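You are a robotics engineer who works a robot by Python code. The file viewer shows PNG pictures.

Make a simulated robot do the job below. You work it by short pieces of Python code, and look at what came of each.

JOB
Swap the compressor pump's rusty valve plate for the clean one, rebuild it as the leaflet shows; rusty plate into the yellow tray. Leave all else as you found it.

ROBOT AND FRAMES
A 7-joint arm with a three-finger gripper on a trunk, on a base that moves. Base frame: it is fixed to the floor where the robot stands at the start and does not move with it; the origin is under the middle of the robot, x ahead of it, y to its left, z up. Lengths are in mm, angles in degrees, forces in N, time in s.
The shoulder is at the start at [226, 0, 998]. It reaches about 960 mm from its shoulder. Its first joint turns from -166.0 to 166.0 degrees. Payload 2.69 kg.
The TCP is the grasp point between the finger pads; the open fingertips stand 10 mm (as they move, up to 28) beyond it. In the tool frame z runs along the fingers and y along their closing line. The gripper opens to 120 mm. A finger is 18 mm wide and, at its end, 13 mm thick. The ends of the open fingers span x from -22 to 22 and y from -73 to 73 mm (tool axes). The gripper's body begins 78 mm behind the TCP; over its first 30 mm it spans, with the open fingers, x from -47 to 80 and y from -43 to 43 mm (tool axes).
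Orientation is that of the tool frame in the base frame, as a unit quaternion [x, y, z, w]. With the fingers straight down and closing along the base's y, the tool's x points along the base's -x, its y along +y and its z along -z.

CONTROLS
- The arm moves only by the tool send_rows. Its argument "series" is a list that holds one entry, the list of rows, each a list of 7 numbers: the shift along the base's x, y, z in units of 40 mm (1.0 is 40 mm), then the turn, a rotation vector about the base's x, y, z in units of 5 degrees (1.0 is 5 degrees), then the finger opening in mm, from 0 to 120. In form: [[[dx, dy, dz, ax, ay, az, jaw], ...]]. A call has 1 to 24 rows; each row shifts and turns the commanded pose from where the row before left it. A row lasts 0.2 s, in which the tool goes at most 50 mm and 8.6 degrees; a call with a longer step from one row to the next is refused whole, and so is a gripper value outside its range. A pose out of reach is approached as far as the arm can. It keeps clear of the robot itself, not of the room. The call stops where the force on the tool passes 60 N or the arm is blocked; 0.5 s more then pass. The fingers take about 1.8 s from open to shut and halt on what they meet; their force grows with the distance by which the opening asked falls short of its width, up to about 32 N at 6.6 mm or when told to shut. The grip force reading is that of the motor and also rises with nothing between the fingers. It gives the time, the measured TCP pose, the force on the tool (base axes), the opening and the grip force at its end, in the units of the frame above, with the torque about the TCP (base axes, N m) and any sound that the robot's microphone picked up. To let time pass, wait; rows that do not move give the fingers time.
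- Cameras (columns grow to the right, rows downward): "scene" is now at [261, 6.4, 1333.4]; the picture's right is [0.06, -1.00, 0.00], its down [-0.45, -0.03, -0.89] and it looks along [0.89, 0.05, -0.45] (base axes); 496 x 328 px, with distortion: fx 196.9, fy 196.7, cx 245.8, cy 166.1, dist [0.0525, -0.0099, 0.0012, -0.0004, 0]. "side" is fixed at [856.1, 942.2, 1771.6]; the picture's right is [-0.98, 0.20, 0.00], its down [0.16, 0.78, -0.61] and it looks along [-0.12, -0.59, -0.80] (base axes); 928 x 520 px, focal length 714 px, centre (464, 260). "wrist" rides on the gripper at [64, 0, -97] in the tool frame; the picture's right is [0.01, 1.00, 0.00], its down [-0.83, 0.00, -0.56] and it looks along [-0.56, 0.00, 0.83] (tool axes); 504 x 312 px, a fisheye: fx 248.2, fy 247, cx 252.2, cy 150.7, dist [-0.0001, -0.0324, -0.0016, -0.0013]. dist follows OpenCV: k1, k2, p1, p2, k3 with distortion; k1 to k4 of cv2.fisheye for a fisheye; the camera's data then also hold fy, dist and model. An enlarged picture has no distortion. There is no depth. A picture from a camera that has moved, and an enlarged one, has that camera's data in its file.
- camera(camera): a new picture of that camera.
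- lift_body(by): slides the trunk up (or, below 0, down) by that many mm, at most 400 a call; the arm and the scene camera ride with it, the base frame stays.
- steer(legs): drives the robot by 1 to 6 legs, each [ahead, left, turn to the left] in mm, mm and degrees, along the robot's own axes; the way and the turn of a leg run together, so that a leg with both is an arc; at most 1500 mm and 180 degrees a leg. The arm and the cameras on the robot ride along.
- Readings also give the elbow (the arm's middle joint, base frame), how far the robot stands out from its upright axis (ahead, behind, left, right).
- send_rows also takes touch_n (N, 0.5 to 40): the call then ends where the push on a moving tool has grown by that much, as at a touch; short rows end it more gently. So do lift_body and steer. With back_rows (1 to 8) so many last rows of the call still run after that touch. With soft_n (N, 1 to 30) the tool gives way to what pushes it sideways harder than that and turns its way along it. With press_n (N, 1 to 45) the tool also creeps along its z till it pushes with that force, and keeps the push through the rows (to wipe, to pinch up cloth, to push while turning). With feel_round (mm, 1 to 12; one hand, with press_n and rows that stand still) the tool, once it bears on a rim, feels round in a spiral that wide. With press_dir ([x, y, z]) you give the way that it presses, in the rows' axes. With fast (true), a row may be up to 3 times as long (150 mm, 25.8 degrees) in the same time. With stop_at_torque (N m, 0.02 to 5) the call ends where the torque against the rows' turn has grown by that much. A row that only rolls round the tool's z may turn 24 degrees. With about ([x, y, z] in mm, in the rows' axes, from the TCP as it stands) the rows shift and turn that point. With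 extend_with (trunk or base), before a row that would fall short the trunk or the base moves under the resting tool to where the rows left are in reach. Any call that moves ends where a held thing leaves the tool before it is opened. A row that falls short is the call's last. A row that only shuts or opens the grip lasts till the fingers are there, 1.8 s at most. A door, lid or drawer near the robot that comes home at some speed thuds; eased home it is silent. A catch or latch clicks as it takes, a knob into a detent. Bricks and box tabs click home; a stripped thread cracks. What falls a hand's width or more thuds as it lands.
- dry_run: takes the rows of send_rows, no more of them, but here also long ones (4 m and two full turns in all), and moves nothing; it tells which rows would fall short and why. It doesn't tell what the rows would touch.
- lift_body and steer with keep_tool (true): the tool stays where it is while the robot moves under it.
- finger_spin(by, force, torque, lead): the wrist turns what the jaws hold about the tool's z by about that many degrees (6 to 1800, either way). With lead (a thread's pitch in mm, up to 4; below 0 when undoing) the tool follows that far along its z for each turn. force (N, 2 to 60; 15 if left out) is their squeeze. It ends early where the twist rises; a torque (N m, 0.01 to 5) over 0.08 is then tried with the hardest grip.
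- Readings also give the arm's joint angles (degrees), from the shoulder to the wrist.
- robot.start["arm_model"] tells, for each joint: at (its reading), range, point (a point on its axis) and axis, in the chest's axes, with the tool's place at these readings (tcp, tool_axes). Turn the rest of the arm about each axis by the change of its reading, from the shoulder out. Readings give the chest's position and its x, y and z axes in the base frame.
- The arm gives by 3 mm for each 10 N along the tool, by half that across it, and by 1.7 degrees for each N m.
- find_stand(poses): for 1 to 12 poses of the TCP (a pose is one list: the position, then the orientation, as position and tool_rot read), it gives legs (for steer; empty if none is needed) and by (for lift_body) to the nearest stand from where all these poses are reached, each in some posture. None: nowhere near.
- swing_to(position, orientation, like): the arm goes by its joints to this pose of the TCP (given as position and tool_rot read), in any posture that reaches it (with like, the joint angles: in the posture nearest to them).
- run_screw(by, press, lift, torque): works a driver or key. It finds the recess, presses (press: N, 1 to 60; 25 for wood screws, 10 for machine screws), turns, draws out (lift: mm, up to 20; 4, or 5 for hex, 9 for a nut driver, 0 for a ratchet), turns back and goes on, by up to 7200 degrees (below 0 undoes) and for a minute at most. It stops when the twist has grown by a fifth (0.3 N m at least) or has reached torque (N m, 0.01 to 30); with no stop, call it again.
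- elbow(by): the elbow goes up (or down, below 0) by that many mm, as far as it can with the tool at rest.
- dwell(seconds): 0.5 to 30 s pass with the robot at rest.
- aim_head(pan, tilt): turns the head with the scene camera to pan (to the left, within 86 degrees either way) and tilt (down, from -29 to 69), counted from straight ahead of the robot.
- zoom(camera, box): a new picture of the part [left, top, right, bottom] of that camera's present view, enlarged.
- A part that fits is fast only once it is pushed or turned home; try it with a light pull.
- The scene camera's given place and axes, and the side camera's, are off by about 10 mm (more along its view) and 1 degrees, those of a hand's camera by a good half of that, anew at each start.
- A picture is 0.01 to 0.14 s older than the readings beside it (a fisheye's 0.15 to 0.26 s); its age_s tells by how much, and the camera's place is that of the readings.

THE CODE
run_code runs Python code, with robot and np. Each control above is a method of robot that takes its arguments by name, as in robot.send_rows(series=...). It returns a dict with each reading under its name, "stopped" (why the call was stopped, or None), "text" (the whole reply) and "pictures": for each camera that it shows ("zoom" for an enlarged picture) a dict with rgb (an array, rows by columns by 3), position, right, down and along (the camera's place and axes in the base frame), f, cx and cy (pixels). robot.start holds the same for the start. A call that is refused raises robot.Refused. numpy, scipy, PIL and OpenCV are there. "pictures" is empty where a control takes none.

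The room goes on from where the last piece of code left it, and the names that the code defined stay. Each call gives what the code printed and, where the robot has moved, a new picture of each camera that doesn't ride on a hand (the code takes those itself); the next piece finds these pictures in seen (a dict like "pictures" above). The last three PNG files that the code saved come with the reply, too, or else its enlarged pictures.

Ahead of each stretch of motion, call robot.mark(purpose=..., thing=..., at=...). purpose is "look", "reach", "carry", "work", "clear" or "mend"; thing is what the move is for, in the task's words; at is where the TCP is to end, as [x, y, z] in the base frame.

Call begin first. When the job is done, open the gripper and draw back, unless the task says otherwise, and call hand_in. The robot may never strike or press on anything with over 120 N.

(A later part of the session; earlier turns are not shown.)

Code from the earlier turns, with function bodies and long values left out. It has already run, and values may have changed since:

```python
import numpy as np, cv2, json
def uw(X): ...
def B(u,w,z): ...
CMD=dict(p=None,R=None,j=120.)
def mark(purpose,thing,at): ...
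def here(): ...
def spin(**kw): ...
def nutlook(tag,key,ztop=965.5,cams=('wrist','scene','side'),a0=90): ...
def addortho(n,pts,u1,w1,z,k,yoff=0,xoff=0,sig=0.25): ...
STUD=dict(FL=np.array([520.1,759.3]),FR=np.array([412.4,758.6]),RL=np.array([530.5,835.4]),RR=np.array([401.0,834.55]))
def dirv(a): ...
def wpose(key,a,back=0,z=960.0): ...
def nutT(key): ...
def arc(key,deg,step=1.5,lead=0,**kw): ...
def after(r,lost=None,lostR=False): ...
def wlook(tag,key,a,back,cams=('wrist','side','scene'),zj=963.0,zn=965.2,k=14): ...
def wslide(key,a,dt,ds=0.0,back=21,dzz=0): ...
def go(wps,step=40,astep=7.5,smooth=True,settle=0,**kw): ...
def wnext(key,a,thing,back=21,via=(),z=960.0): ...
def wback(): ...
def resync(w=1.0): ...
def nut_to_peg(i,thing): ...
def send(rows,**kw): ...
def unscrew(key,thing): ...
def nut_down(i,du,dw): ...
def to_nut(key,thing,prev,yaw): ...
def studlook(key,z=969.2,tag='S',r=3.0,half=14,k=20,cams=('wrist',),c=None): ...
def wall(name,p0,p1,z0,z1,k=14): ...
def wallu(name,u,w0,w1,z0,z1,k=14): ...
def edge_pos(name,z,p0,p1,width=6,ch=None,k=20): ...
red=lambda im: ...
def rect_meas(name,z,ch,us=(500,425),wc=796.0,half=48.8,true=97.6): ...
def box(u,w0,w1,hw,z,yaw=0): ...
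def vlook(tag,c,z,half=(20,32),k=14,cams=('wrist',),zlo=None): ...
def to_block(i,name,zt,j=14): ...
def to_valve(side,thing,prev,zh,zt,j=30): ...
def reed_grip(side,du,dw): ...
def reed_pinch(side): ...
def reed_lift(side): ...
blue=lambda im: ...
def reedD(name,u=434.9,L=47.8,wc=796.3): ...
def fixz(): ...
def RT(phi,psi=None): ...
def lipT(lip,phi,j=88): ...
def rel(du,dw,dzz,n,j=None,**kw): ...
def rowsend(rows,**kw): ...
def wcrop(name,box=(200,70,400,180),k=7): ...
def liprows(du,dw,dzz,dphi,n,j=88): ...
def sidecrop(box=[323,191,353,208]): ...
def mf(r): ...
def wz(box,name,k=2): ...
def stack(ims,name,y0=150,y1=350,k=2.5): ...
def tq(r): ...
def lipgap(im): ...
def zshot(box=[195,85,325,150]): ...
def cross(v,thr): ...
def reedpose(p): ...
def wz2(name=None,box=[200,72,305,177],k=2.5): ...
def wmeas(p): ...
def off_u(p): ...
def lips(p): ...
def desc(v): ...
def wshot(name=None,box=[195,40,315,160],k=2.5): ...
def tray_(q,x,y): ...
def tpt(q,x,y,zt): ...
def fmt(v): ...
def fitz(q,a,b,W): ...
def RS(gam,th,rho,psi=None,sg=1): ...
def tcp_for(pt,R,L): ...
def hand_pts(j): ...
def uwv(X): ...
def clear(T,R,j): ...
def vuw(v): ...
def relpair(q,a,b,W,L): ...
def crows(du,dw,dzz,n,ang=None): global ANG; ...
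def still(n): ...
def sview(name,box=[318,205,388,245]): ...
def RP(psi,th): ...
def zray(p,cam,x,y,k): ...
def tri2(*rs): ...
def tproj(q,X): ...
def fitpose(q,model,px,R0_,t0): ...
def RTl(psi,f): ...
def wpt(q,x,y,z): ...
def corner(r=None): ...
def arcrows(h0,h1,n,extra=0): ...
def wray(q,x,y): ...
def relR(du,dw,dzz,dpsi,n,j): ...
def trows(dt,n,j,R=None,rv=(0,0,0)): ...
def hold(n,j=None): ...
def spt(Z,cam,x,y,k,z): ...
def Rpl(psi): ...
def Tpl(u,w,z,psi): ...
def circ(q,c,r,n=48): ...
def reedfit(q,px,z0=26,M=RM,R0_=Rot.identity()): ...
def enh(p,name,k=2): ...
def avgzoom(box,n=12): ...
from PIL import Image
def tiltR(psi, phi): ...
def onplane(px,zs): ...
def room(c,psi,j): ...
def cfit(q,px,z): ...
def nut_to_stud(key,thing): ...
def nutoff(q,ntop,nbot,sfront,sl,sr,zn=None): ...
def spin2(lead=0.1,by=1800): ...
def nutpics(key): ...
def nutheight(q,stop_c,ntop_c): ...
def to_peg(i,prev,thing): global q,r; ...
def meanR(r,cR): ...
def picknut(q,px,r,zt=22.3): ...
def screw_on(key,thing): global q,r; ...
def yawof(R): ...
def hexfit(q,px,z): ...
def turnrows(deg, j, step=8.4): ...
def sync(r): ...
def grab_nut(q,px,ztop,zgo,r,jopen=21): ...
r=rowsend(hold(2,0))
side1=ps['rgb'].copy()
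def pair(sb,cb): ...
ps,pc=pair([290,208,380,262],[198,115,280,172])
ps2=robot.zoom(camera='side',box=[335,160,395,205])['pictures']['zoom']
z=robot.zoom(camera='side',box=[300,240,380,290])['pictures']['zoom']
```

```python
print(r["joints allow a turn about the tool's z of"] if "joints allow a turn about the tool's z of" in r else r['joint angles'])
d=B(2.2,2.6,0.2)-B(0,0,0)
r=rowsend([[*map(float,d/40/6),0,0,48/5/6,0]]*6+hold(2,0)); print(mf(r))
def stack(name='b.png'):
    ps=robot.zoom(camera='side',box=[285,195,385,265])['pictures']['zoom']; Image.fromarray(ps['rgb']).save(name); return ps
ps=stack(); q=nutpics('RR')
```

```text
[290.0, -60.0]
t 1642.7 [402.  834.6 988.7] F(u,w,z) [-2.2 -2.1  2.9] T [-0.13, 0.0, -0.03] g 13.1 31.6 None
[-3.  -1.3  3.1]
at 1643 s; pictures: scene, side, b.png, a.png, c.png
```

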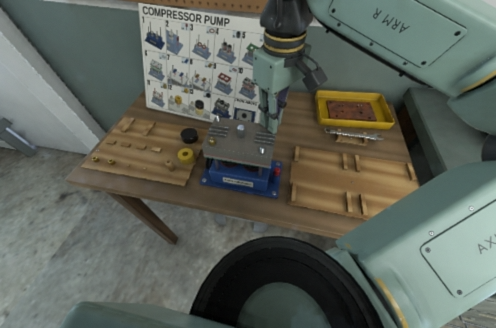

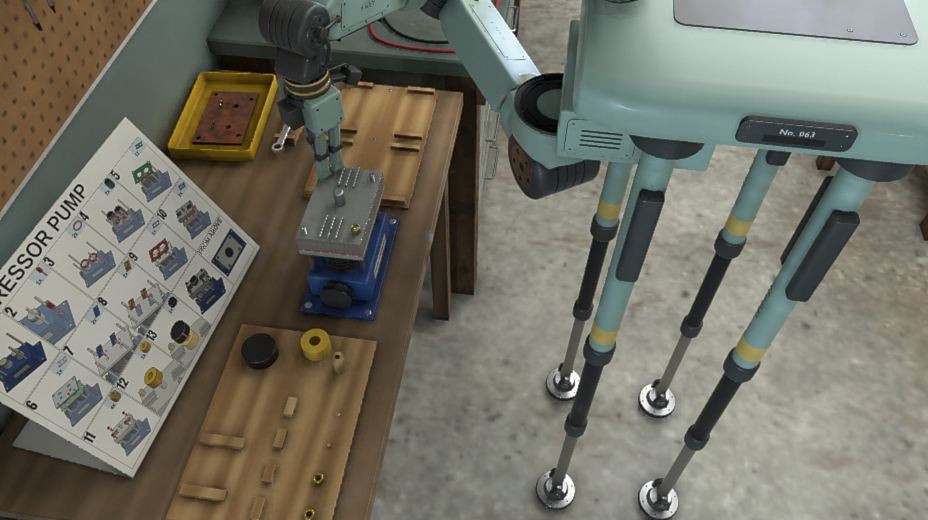

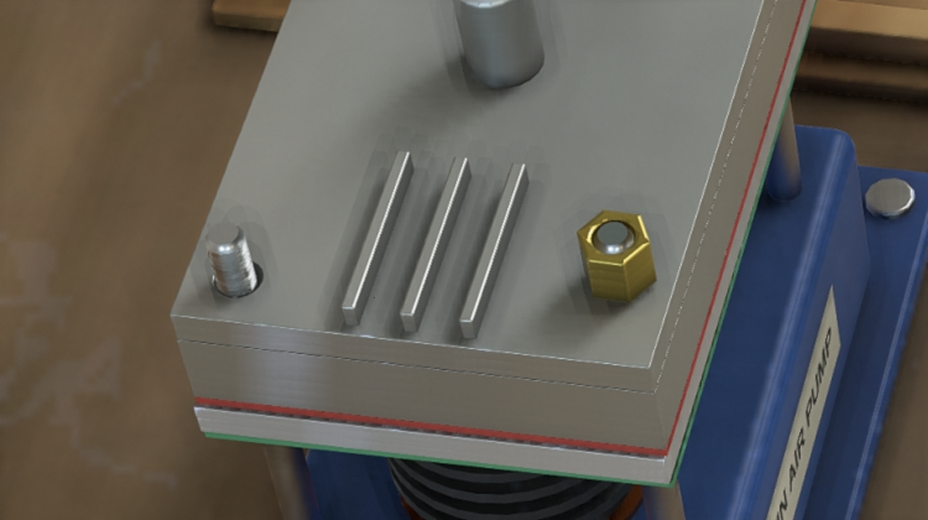

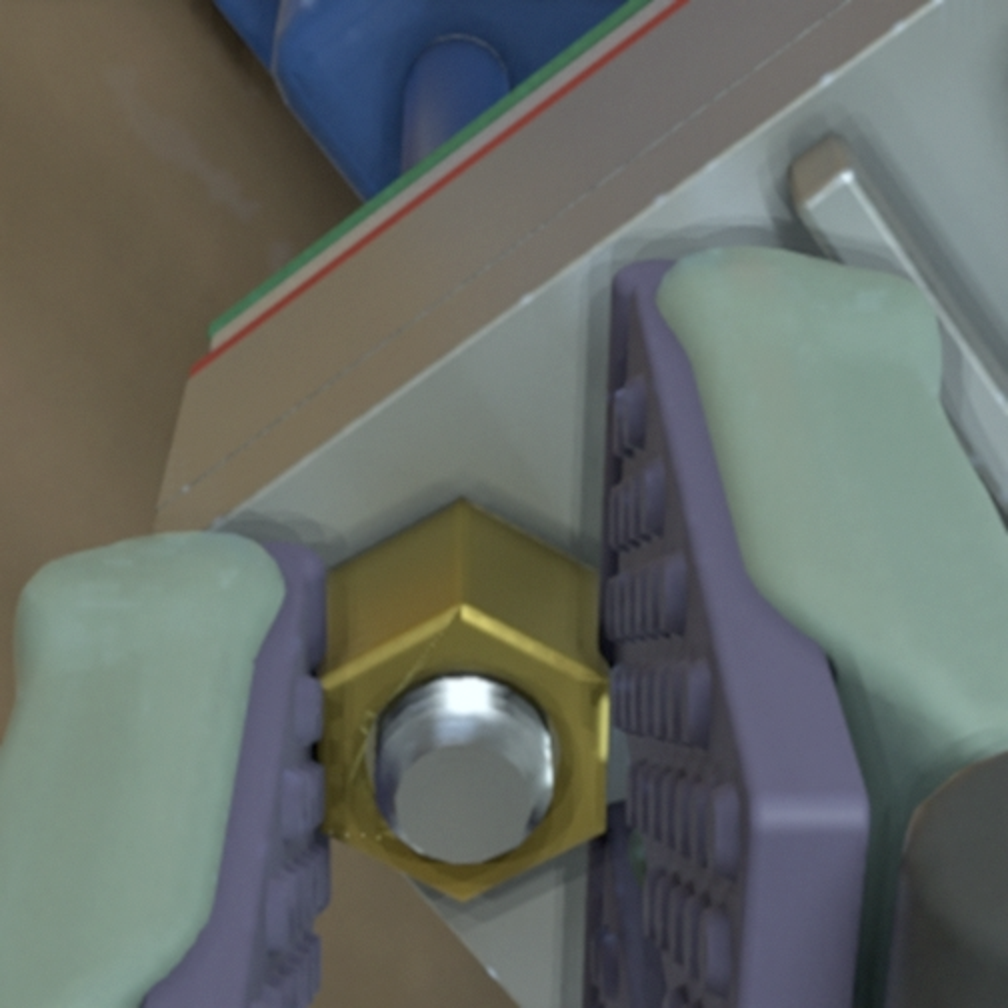

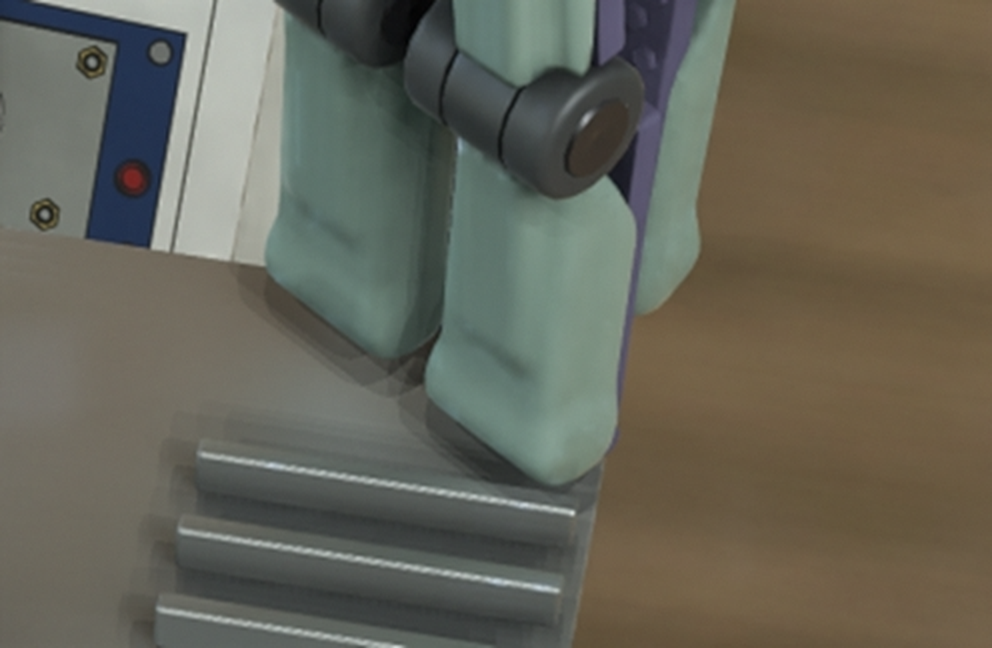

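```python
d=B(-1.0,-0.6,0.8)-B(0,0,0)
r=rowsend([[*map(float,d/40),0,0,0,20]]+turnrows(120,20)+hold(1,0))
r=rowsend(turnrows(-60,0)+hold(2,0)); print(mf(r))
ps=stack(); sA=ps['rgb'].copy(); q=nutpics('RR'); print(yawof(meanR(r,q['tR'])))
```

```text
t 1647.0 [401.1 835.2 987.9] F(u,w,z) [-0.7 -3.4 -0.2] T [0.03, 0.07, 0.07] g 12.0 29.4 None
t 1649.1 [400.7 835.7 988.1] F(u,w,z) [-1.8 -2.7  0.4] T [0.04, 0.03, -0.01] g 11.5 31.8 None
[-1.5 -3.6 -0.1]
-7.919370354353947
at 1649 s; pictures: scene, side, b.png, a.png, c.png
```

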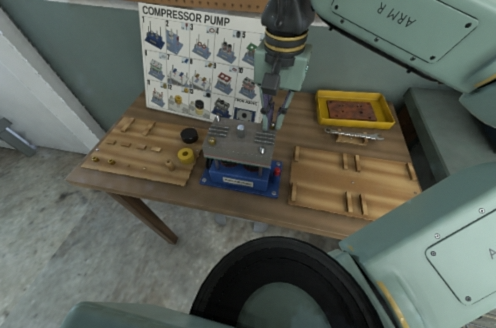

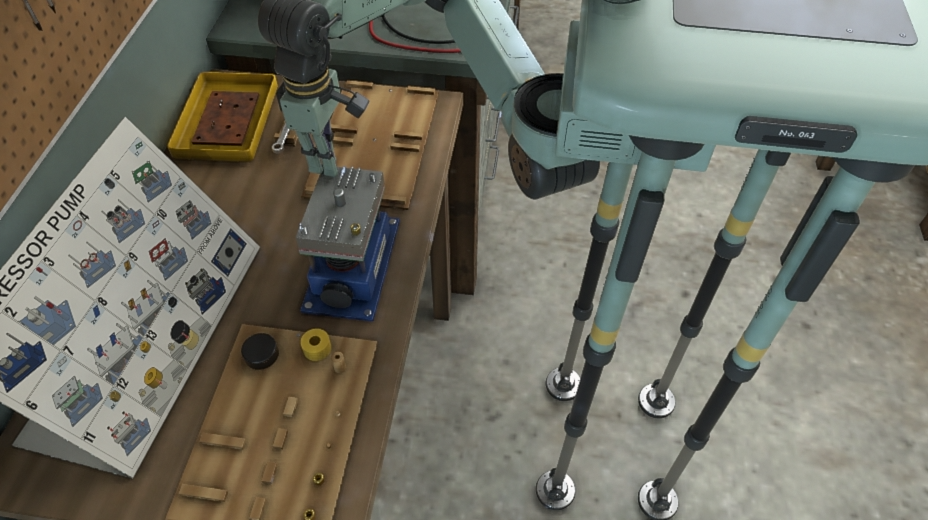

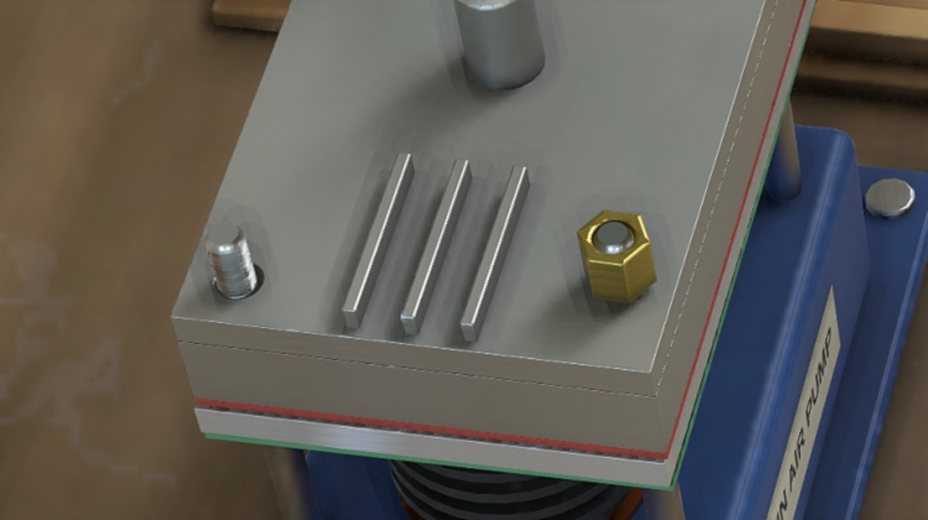

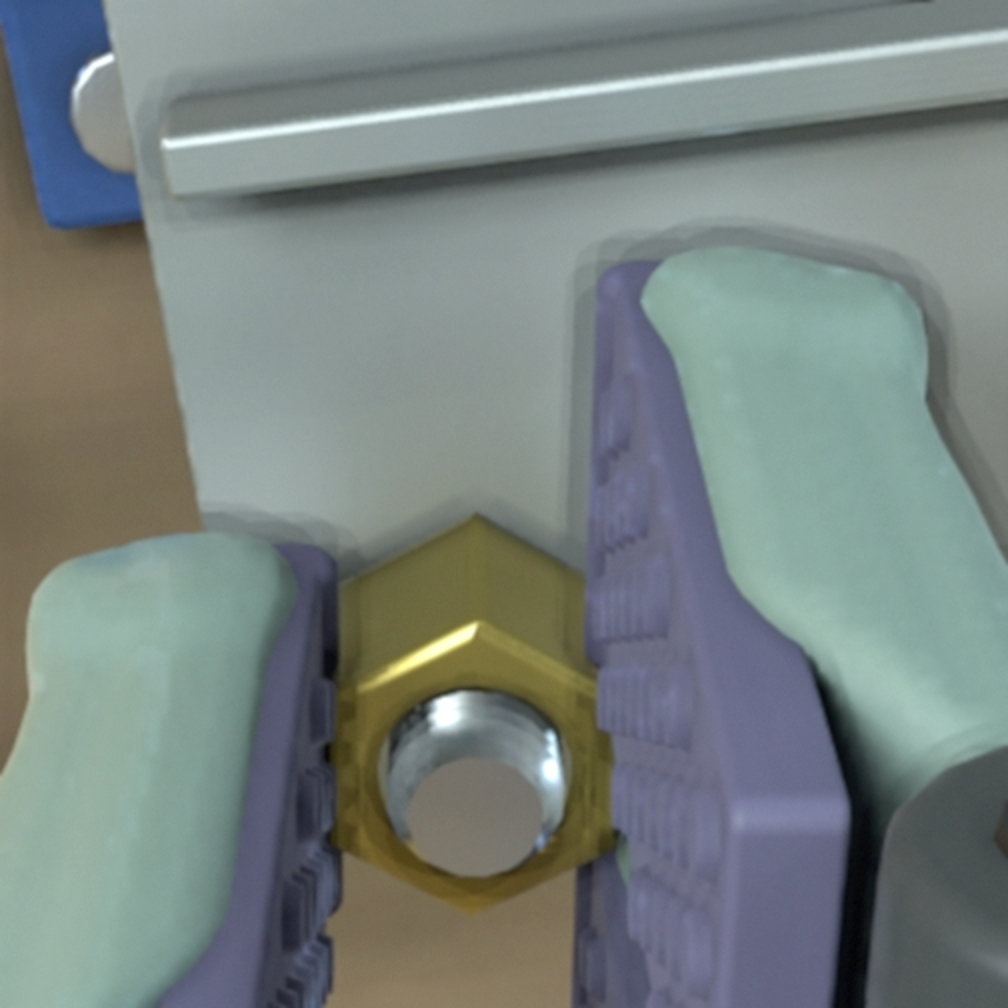

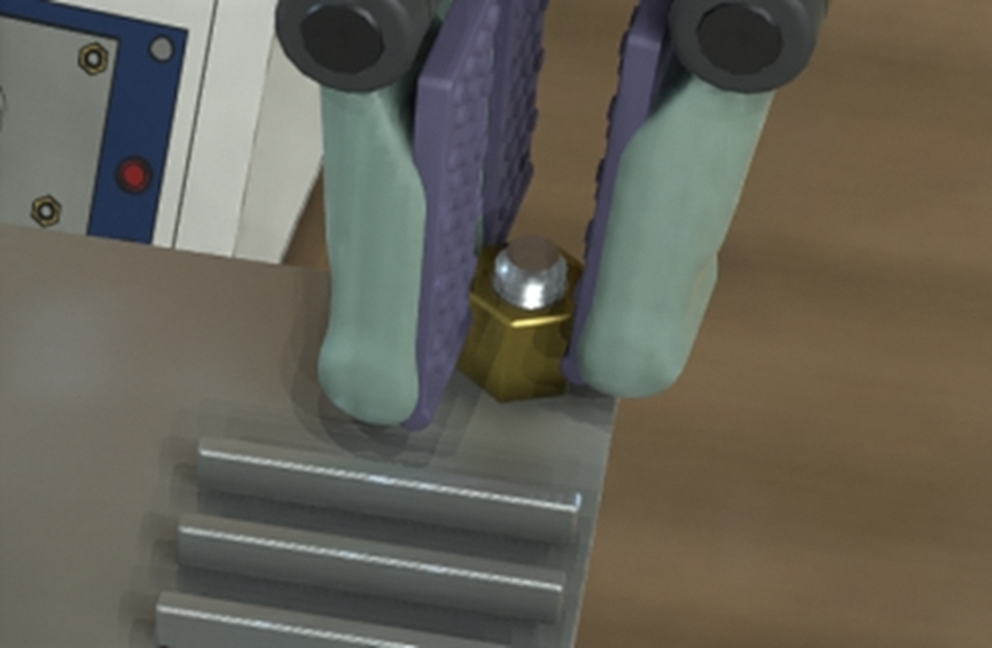

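```python
ps,pc=pair([290,208,380,262],[198,115,280,172])
ps2=robot.zoom(camera='side',box=[335,160,395,205])['pictures']['zoom']; Image.fromarray(ps2['rgb']).resize((1392,780),Image.LANCZOS).save('c.png')
```

```text
at 1649 s; pictures: a.png, b.png, c.png
```

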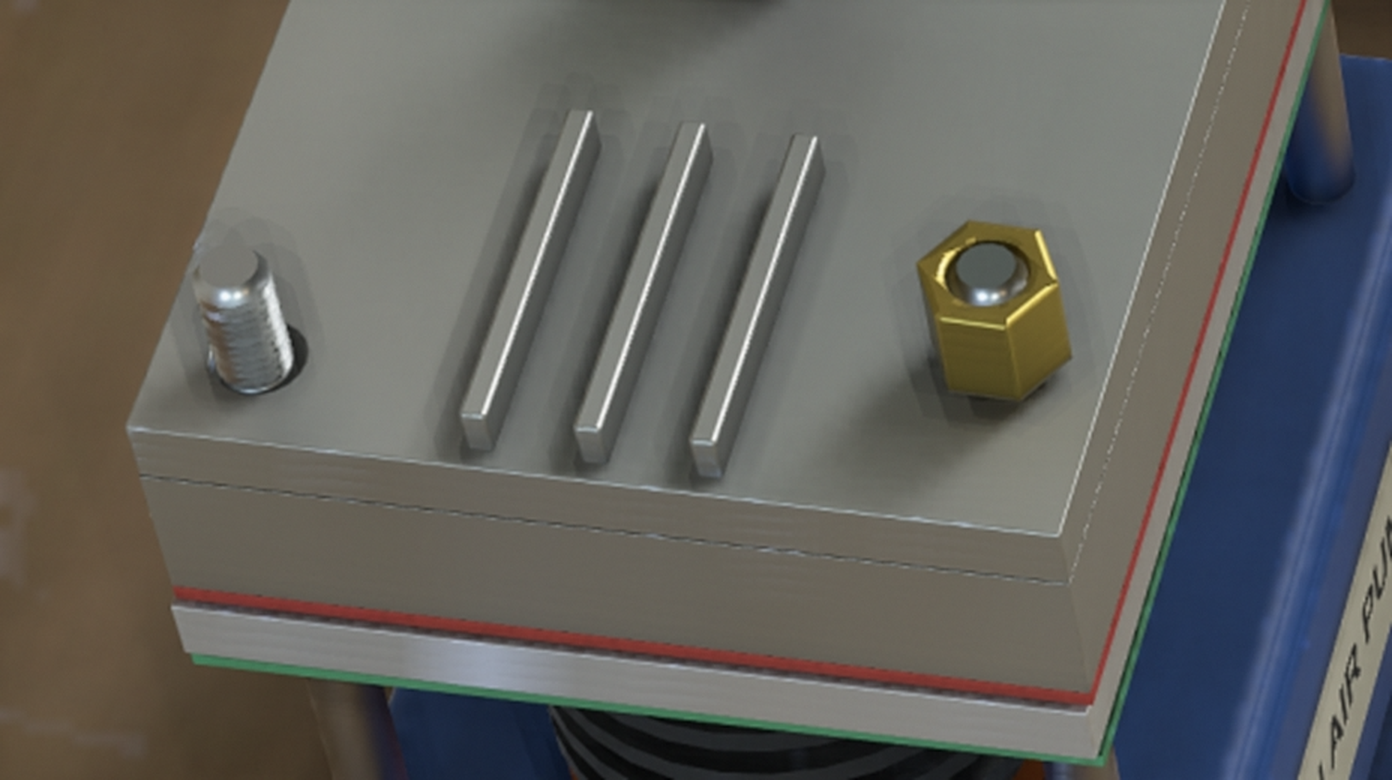

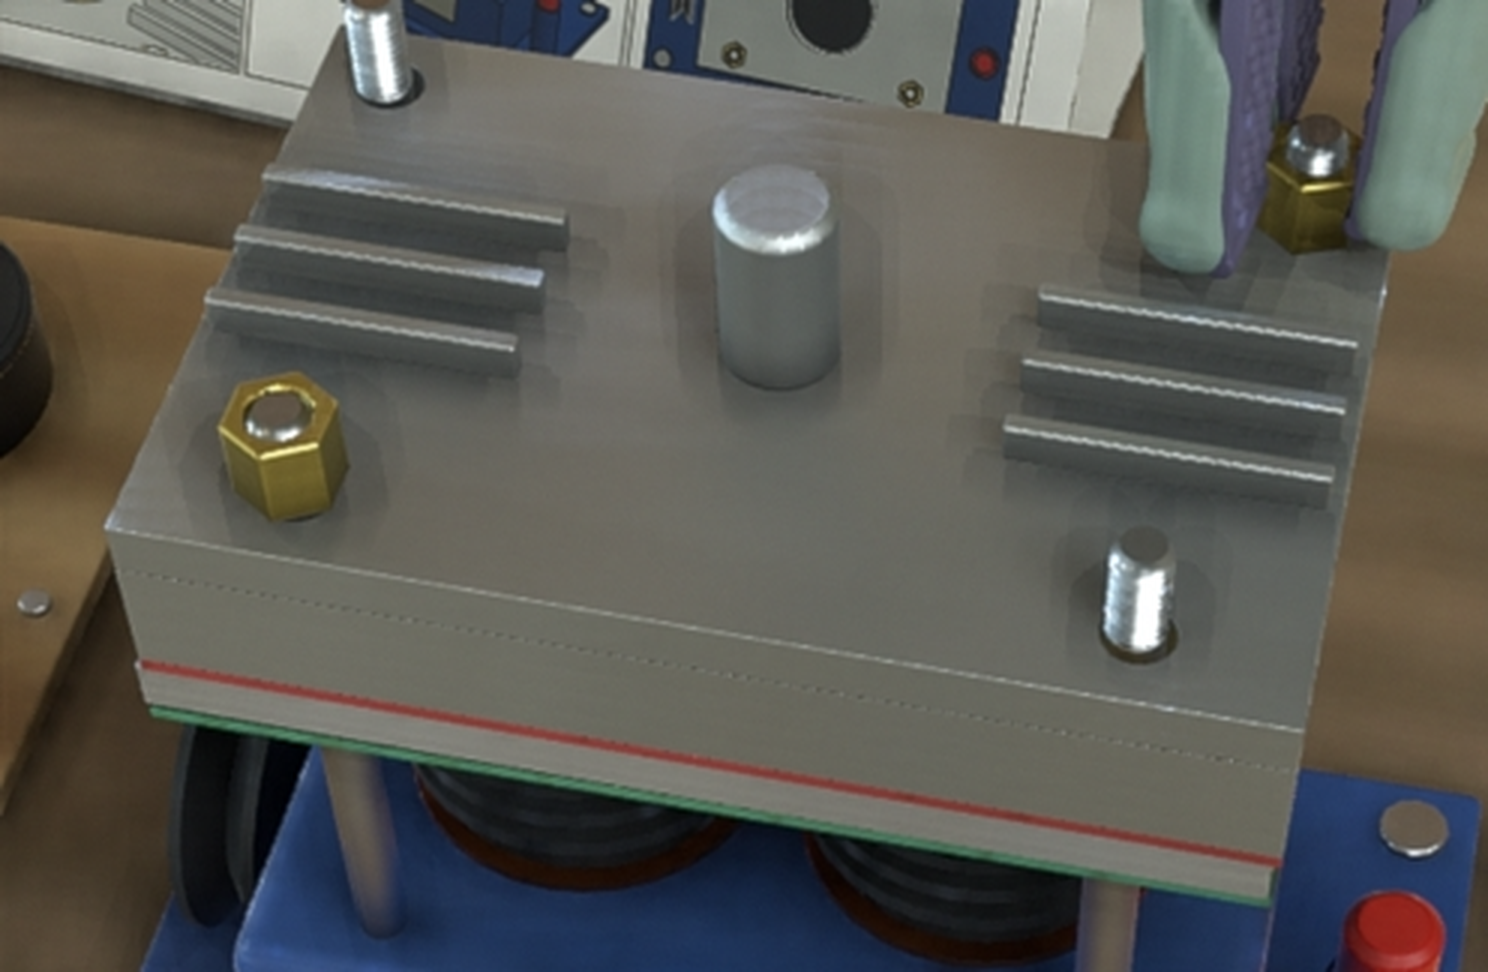

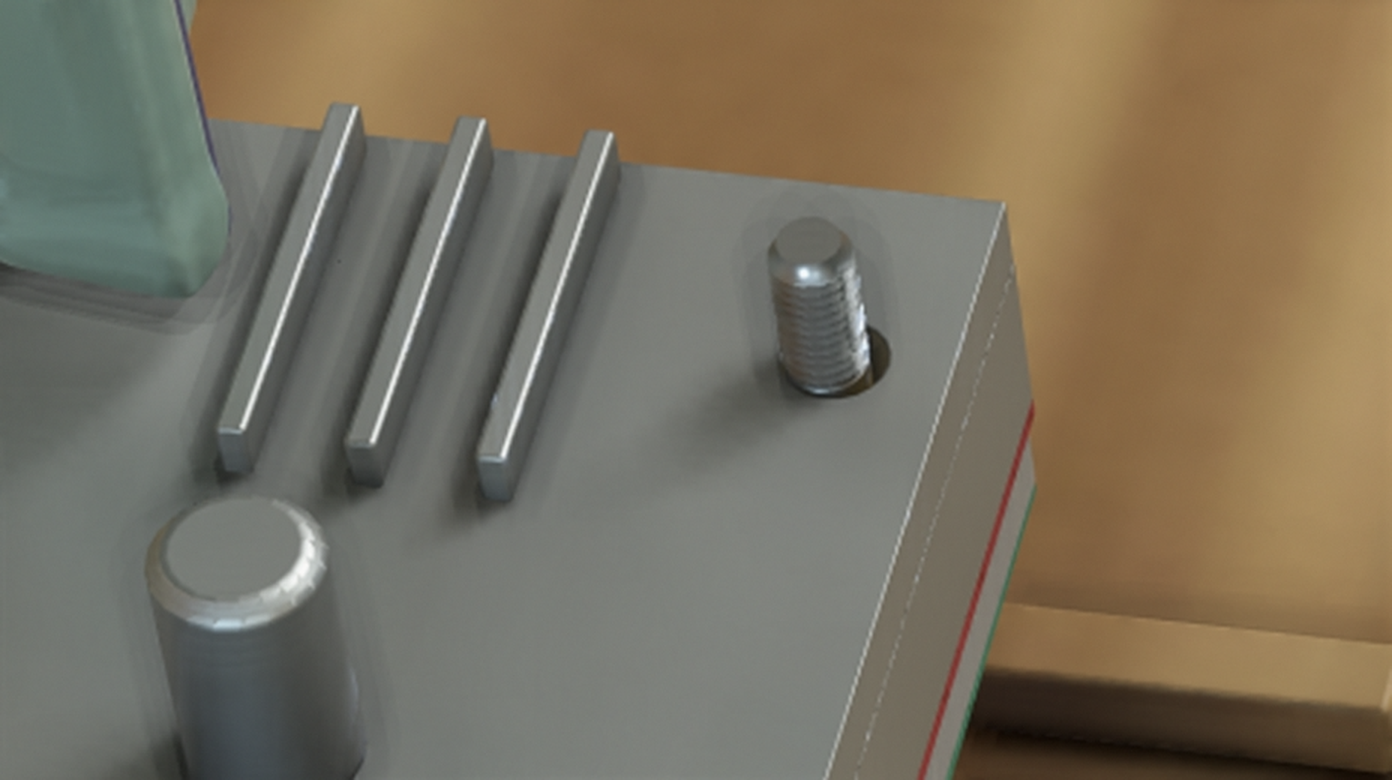

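```python
for n,P,a,b in [('stud FL',ps,(987,266),(276,414)),('head FL',ps,(1057,534),(107,527)),('green FL',ps,(1104,767),(151,717)),('finF left',ps,(715,442),(206,298)),('finF inner',ps,(818,136),(518,346)),('finR left',ps,(485,415),(263,172)),('finR inner',ps,(591,111),(568,219)),
   ('stud FR',ps2,(810,239),(1144,545)),('head FR',ps2,(1005,202),(1305,730)),('finF right',ps2,(613,131),(1334,475)),('finF rin',ps2,(504,460),(1004,424)),('finR right',ps2,(358,105),(1358,342)),('post',ps2,(233,548),(778,191))]:
    X,e=tri2(zray(P,'side',*a,1.5),zray(pc,'scene',*b,3)); print(n,X.round(2),round(e,2))
```

```text
stud FL [520.1 758.8 969. ] 0.37
head FL [541.6 748.6 954.2] 0.04
green FL [542.5 747.7 916.5] 0.16
finF left [539.1 783.9 960.1] 0.09
finF inner [497.3 783.8 959.5] 0.29
finR left [538.9 807.9 960.1] 0.13
finR inner [496.9 808.  959.1] 0.24
stud FR [412.3 758.3 969.2] 0.15
head FR [390.1 746.7 953.3] 0.05
finF right [391.7 782.5 959.3] 0.22
finF rin [433.5 782.8 959.5] 0.18
finR right [391.4 806.4 958.9] 0.11
post [465.4 796.8 980.1] 0.35
at 1649 s; pictures: none, as the robot has not moved
```

```python
def track(A,Bm,pts,h=22):
    out=[]
    g=lambda I:cv2.GaussianBlur(cv2.cvtColor(I,cv2.COLOR_RGB2GRAY).astype(np.float32),(0,0),1.2)
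    a,b=g(A),g(Bm)
    for x,y in pts:
        T=a[y-h:y+h,x-h:x+h]; S=b[y-h-12:y+h+12,x-h-12:x+h+12]
        m=cv2.matchTemplate(S,T,cv2.TM_CCOEFF_NORMED); j,i=np.unravel_index(m.argmax(),m.shape)
        j=int(np.clip(j,1,m.shape[0]-2)); i=int(np.clip(i,1,m.shape[1]-2))
        sub=lambda l,c,r_:(l-r_)/(2*(l-2*c+r_))
        out.append((round(float(i-12+sub(m[j,i-1],m[j,i],m[j,i+1])),2),round(float(j-12+sub(m[j-1,i],m[j,i],m[j+1,i])),2),round(float(m.max()),2)))
    return out
TP=[(668,478),(200,425),(470,328),(353,315),(890,197)]
d=B(-0.6,-1.5,0.1)-B(0,0,0)
r=rowsend([[*map(float,d/40/5),0,0,35/5/5,0]]*5+hold(2,0)); print(mf(r))
ps=stack(); sB=ps['rgb'].copy(); print(track(sA,sB,TP)); print('since tilted',track(side1,sB,TP))
```

```text
t 1650.6 [400.8 835.7 988.2] F(u,w,z) [-2.2  5.6  0.3] T [-0.04, -0.08, -0.01] g 11.5 31.6 None
[-1.7  6.1  0.2]
[(0.73, 1.53, 0.99), (0.7, 1.04, 0.99), (1.76, 1.23, 0.99), (1.24, 2.05, 0.99), (-0.01, 0.01, 1.0)]
since tilted [(0.8, 7.97, 1.0), (0.84, 2.84, 0.99), (3.89, 7.96, 0.98), (3.79, 6.36, 0.98), (-0.0, 0.01, 1.0)]
at 1651 s; pictures: scene, side, b.png
```

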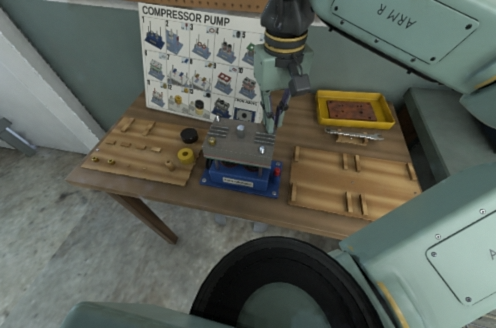

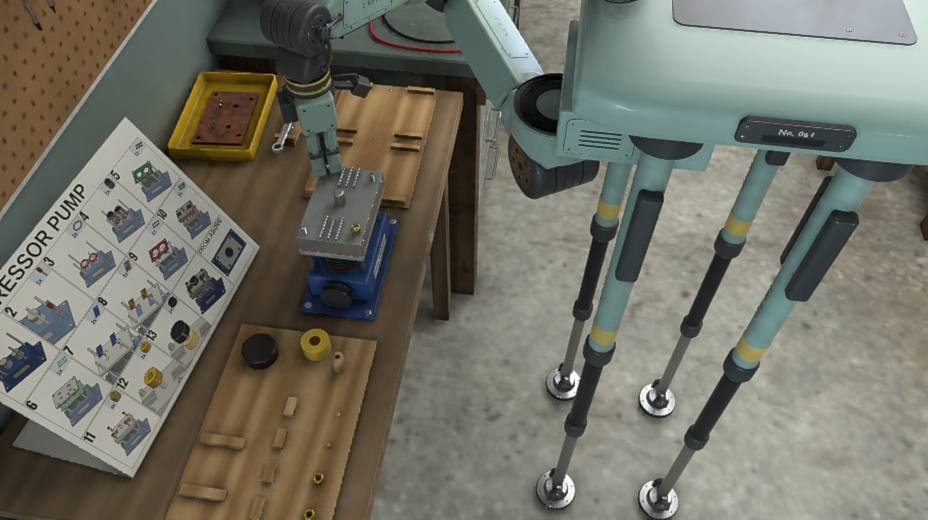

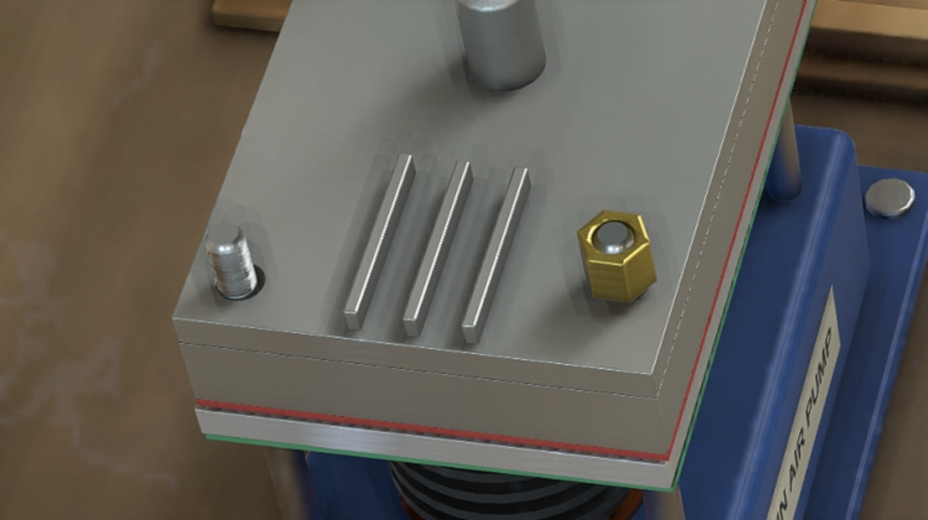

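```python
sFlat=sB.copy()
r=rowsend(hold(1,21)); sync(r); h=here()
mark('reach','nut 2',(*STUD['FL'],990.5))
wps=[((h[0],h[1],1002),None,21,8),((h[0]+15,h[1]-8,1018),32,21,20),((STUD['FL'][0]-8,STUD['FL'][1]+5,1018),55,21,36),((*STUD['FL'],1006),57,21,10),((*STUD['FL'],999),57,21,5)]
r=go(wps,astep=8.3,settle=3)
q=nutpics('FL'); print(uw(q['tp']).round(1),yawof(meanR(r,q['tR'])),r["joints allow a turn about the tool's z of"])
print(robot.dry_run(series=[[[0,0,-0.002,0,0,-4.7,0]]*10])['text'])
print(track(sFlat,stack()['rgb'],TP))
```

```text
t 1651.6 [399.8 834.3 989.8] F(u,w,z) [-0.4  0.   0.4] T [0.01, 0.04, 0.0] g 20.7 0.1 None
t1655.1 read [520.6, 758.9, 1000.3] F [-0.1, 0.4, -0.2] T [-0.03, -0.02, 0.02] g 21.2 0.0 J [40, 111, -59, 124, -54, 102, -143]
    mean force: [-0.1, 0.06, -0.14]
    est [520.35, 758.93, 999.83] rot [0.21, -0.03, 56.86] resid [0.4, -0.5, 1.2] [0.34, -0.25, -0.29]
[ 520.4  758.6 1000.1] 56.710929618454564 [320.0, -30.0]
every row is in reach
[(-0.02, 0.11, 1.0), (-0.01, 0.03, 1.0), (0.05, 0.39, 0.93), (0.15, 0.33, 0.92), (-0.03, -0.16, 0.99)]
at 1655 s; pictures: scene, side, a.png, c.png, b.png
```

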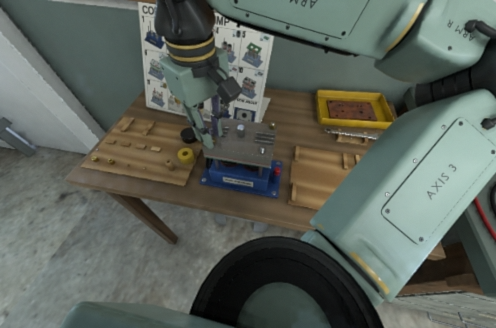

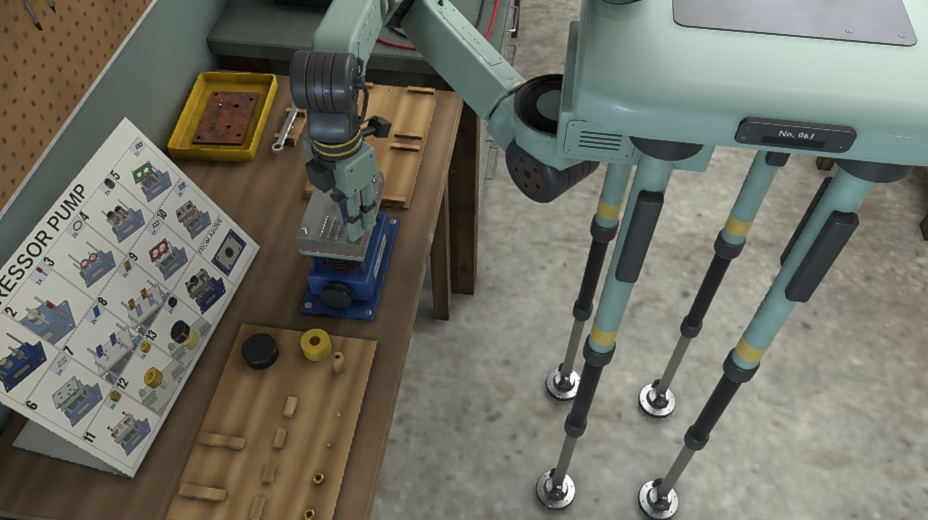

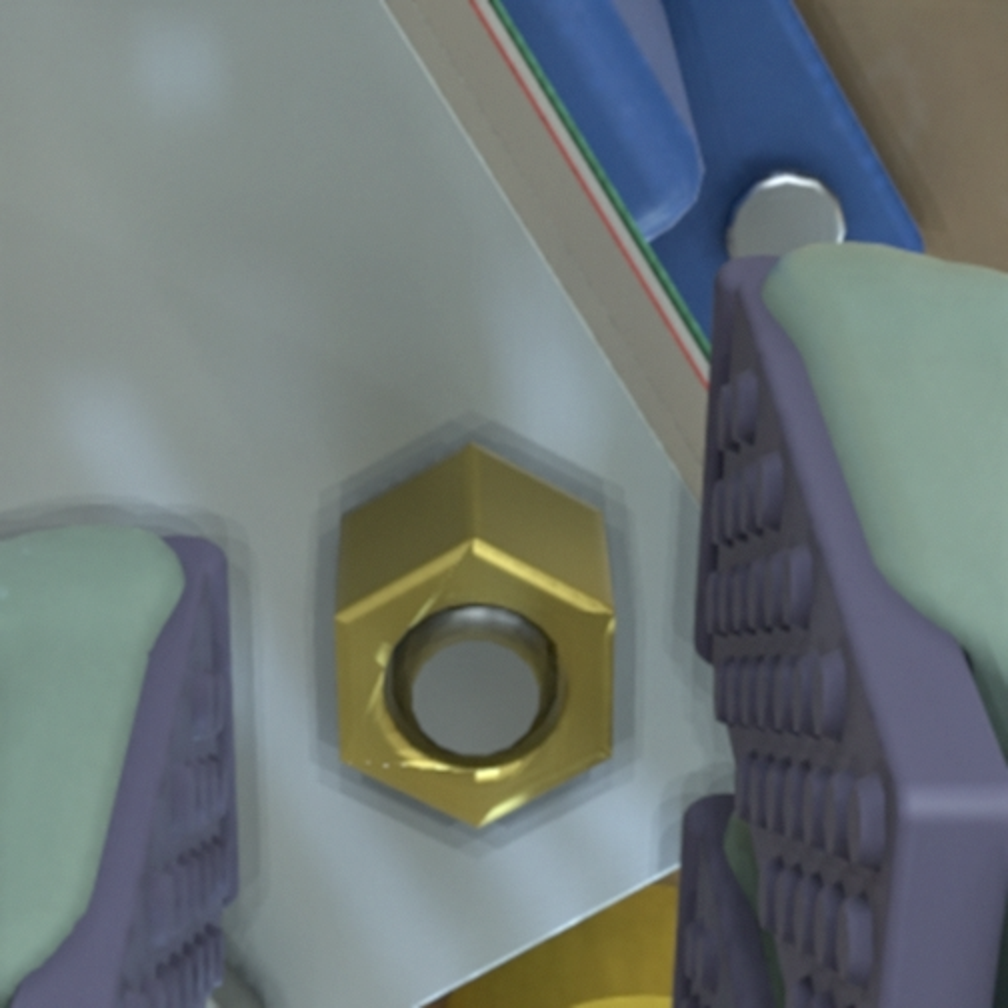

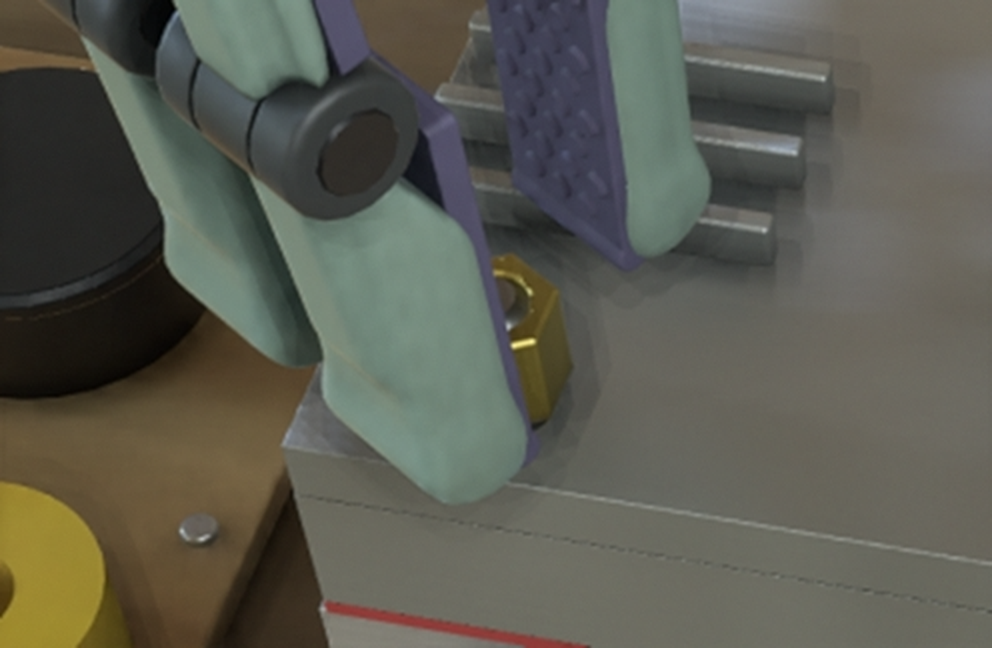

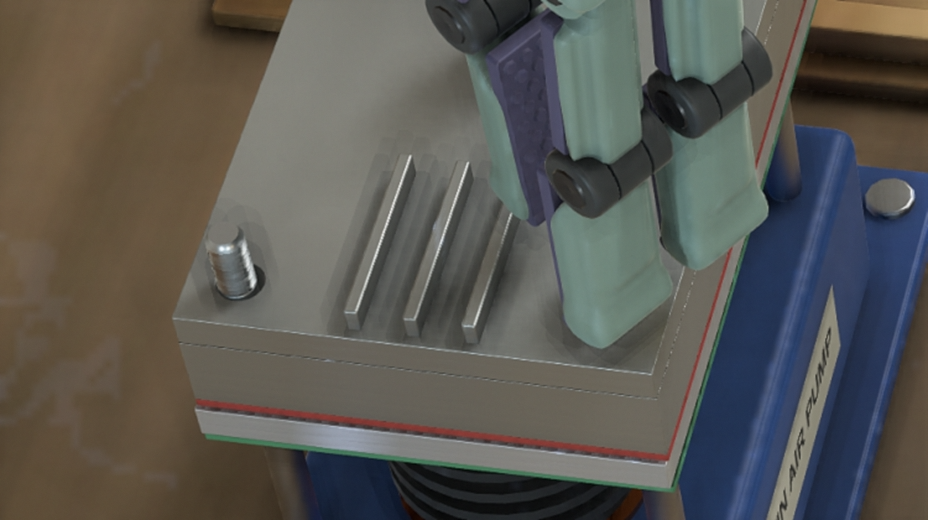

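```python
def roll(deg,j,dzz=0,step=20):
    n=int(np.ceil(abs(deg)/step)); ax=CMD['R'].apply([0,0,1.])
    return [[0,0,float(dzz/40/n),*map(float,ax*deg/5/n),j]]*n
def stroke(deg,back=True,**kw):
    r=rowsend(hold(1,0)+roll(deg,0,-deg*1.25/360),**kw)
    if back and not r['stopped']: r=rowsend(hold(1,20)+roll(-deg,20,deg*1.25/360))
    return r
rows,psi1=grab_nut(q,[(473,539),(613,614),(612,759),(481,829),(339,763),(335,617)],968.1,990.6,r)
mark('work','nut 2',(*STUD['FL'],990))
r=rowsend(rows)
r=stroke(240)
q=nutpics('FL'); print(uw(q['tp']).round(1),yawof(meanR(r,q['tR'])),r['joint angles'])
```

```text
nut [-0.8  0.7 32.1] -1.3 psi 58.0
t 1656.2 [522.4 757.8 988.6] F(u,w,z) [-0.7  0.2 -0.9] T [-0.01, -0.03, -0.01] g 21.2 0.0 None
t 1659.7 [520.6 758.5 988.6] F(u,w,z) [-1.7  1.1  2.8] T [-0.03, -0.04, 0.02] g 12.8 31.7 None
t 1663.0 [520.9 758.7 988.8] F(u,w,z) [-0.4  0.8  0. ] T [0.01, 0.02, 0.02] g 20.0 0.0 None
[520.4 758.5 990.3] 58.50012993910625 [37.1, 105.4, -58.0, 125.8, -57.6, 104.9, -141.6]
at 1663 s; pictures: scene, side, a.png, c.png
```

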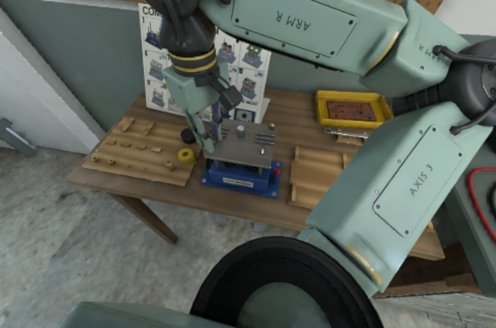

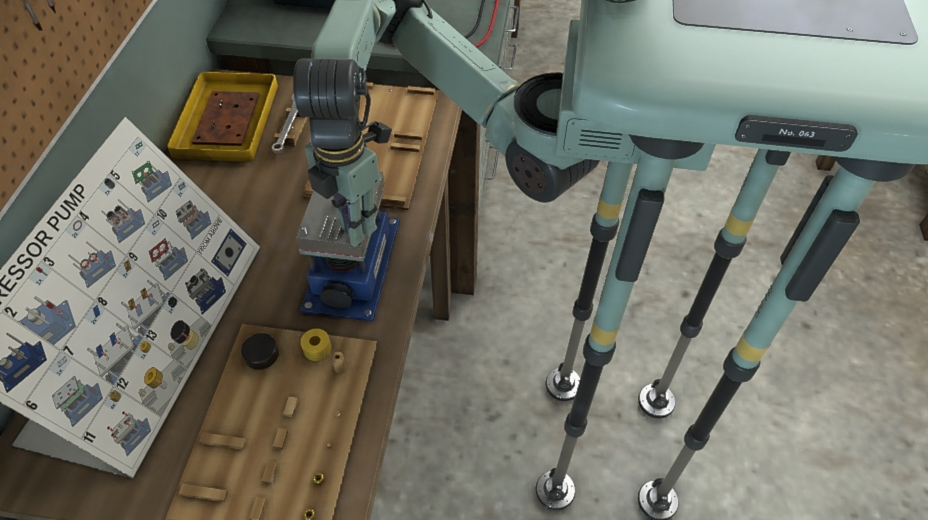

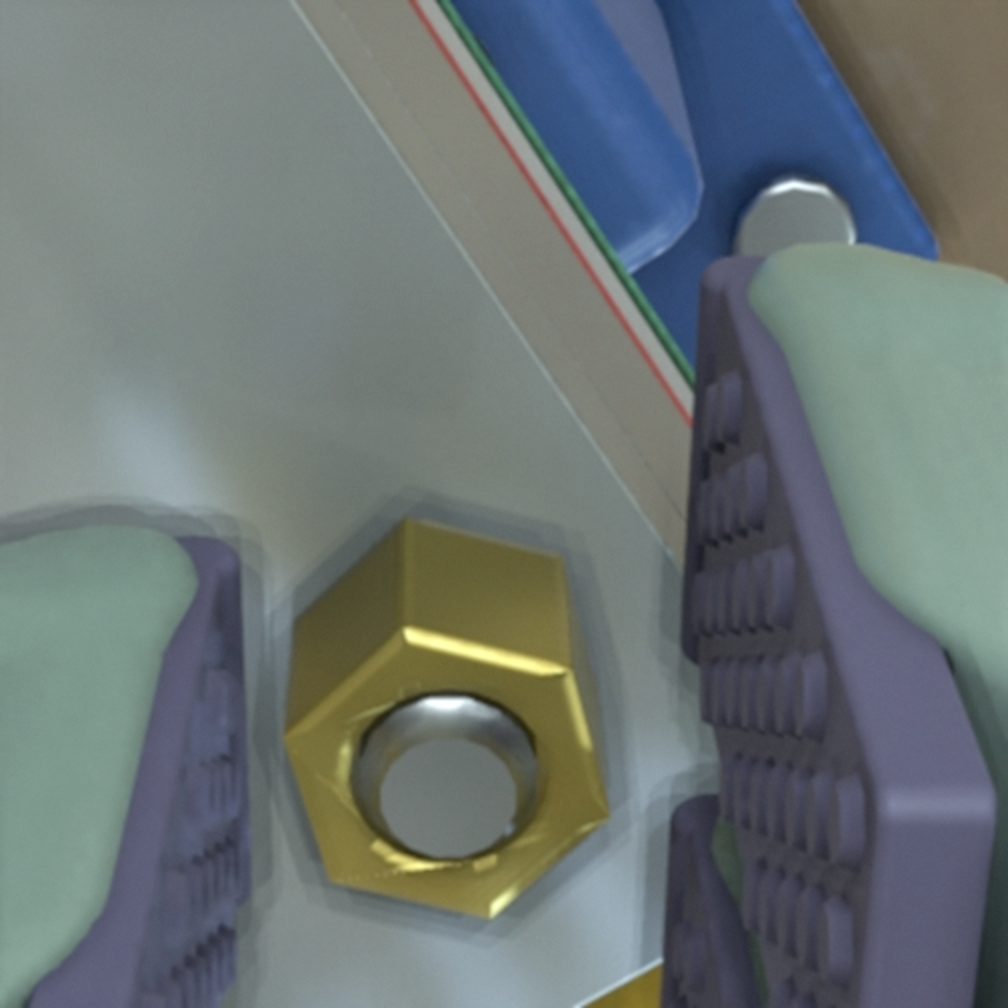

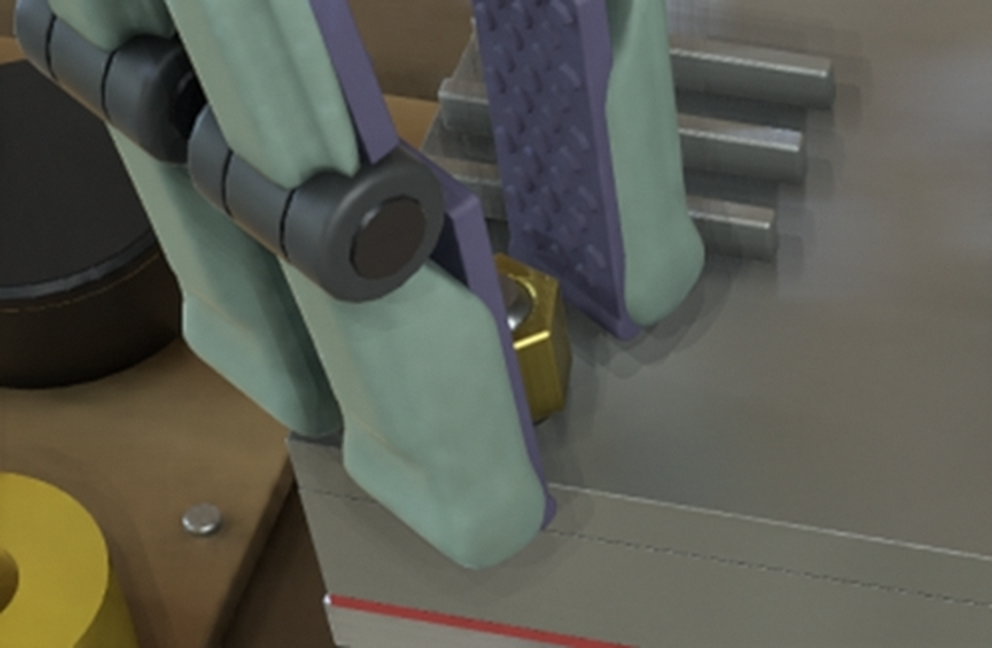

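```python
def stroke(deg,back=True,up=0,**kw):
    r=rowsend(hold(1,0)+roll(deg,0,-deg*1.25/360),**kw)
    if back and not r['stopped']: r=rowsend(hold(2,22)+roll(-deg,22,deg*1.25/360+up))
    return r
r=stroke(240,up=0.5); r=stroke(240)
r=rowsend(hold(1,22))
q=nutpics('FL'); print(uw(q['tp']).round(1),yawof(meanR(r,q['tR'])))
print(track(sFlat,stack()['rgb'],TP))
```

```text
t 1666.5 [520.8 758.7 988.5] F(u,w,z) [-0.4  1.6  4. ] T [0.02, -0.04, 0.03] g 13.1 31.9 None
t 1670.0 [520.4 758.6 988.8] F(u,w,z) [-0.5 -0.5  0.1] T [0.03, -0.01, -0.01] g 21.7 0.0 None
t 1673.7 [520.8 758.7 988.6] F(u,w,z) [-1.3  0.3  0.8] T [0.09, -0.03, 0.0] g 12.8 32.3 None
t 1677.1 [520.6 758.4 989. ] F(u,w,z) [0.4 0.9 0.3] T [0.05, 0.02, 0.02] g 21.6 0.1 None
t 1677.4 [520.5 758.2 989. ] F(u,w,z) [-0.3  0.   0.1] T [0.02, -0.01, -0.02] g 21.6 0.0 None
[520.  757.4 989.4] 58.18079945749704
[(-1.13, -0.3, 0.99), (-0.53, -0.47, 0.99), (-5.58, 1.22, 0.86), (-5.02, -0.15, 0.93), (-0.03, -0.16, 0.99)]
at 1677 s; pictures: scene, side, a.png, c.png, b.png
```

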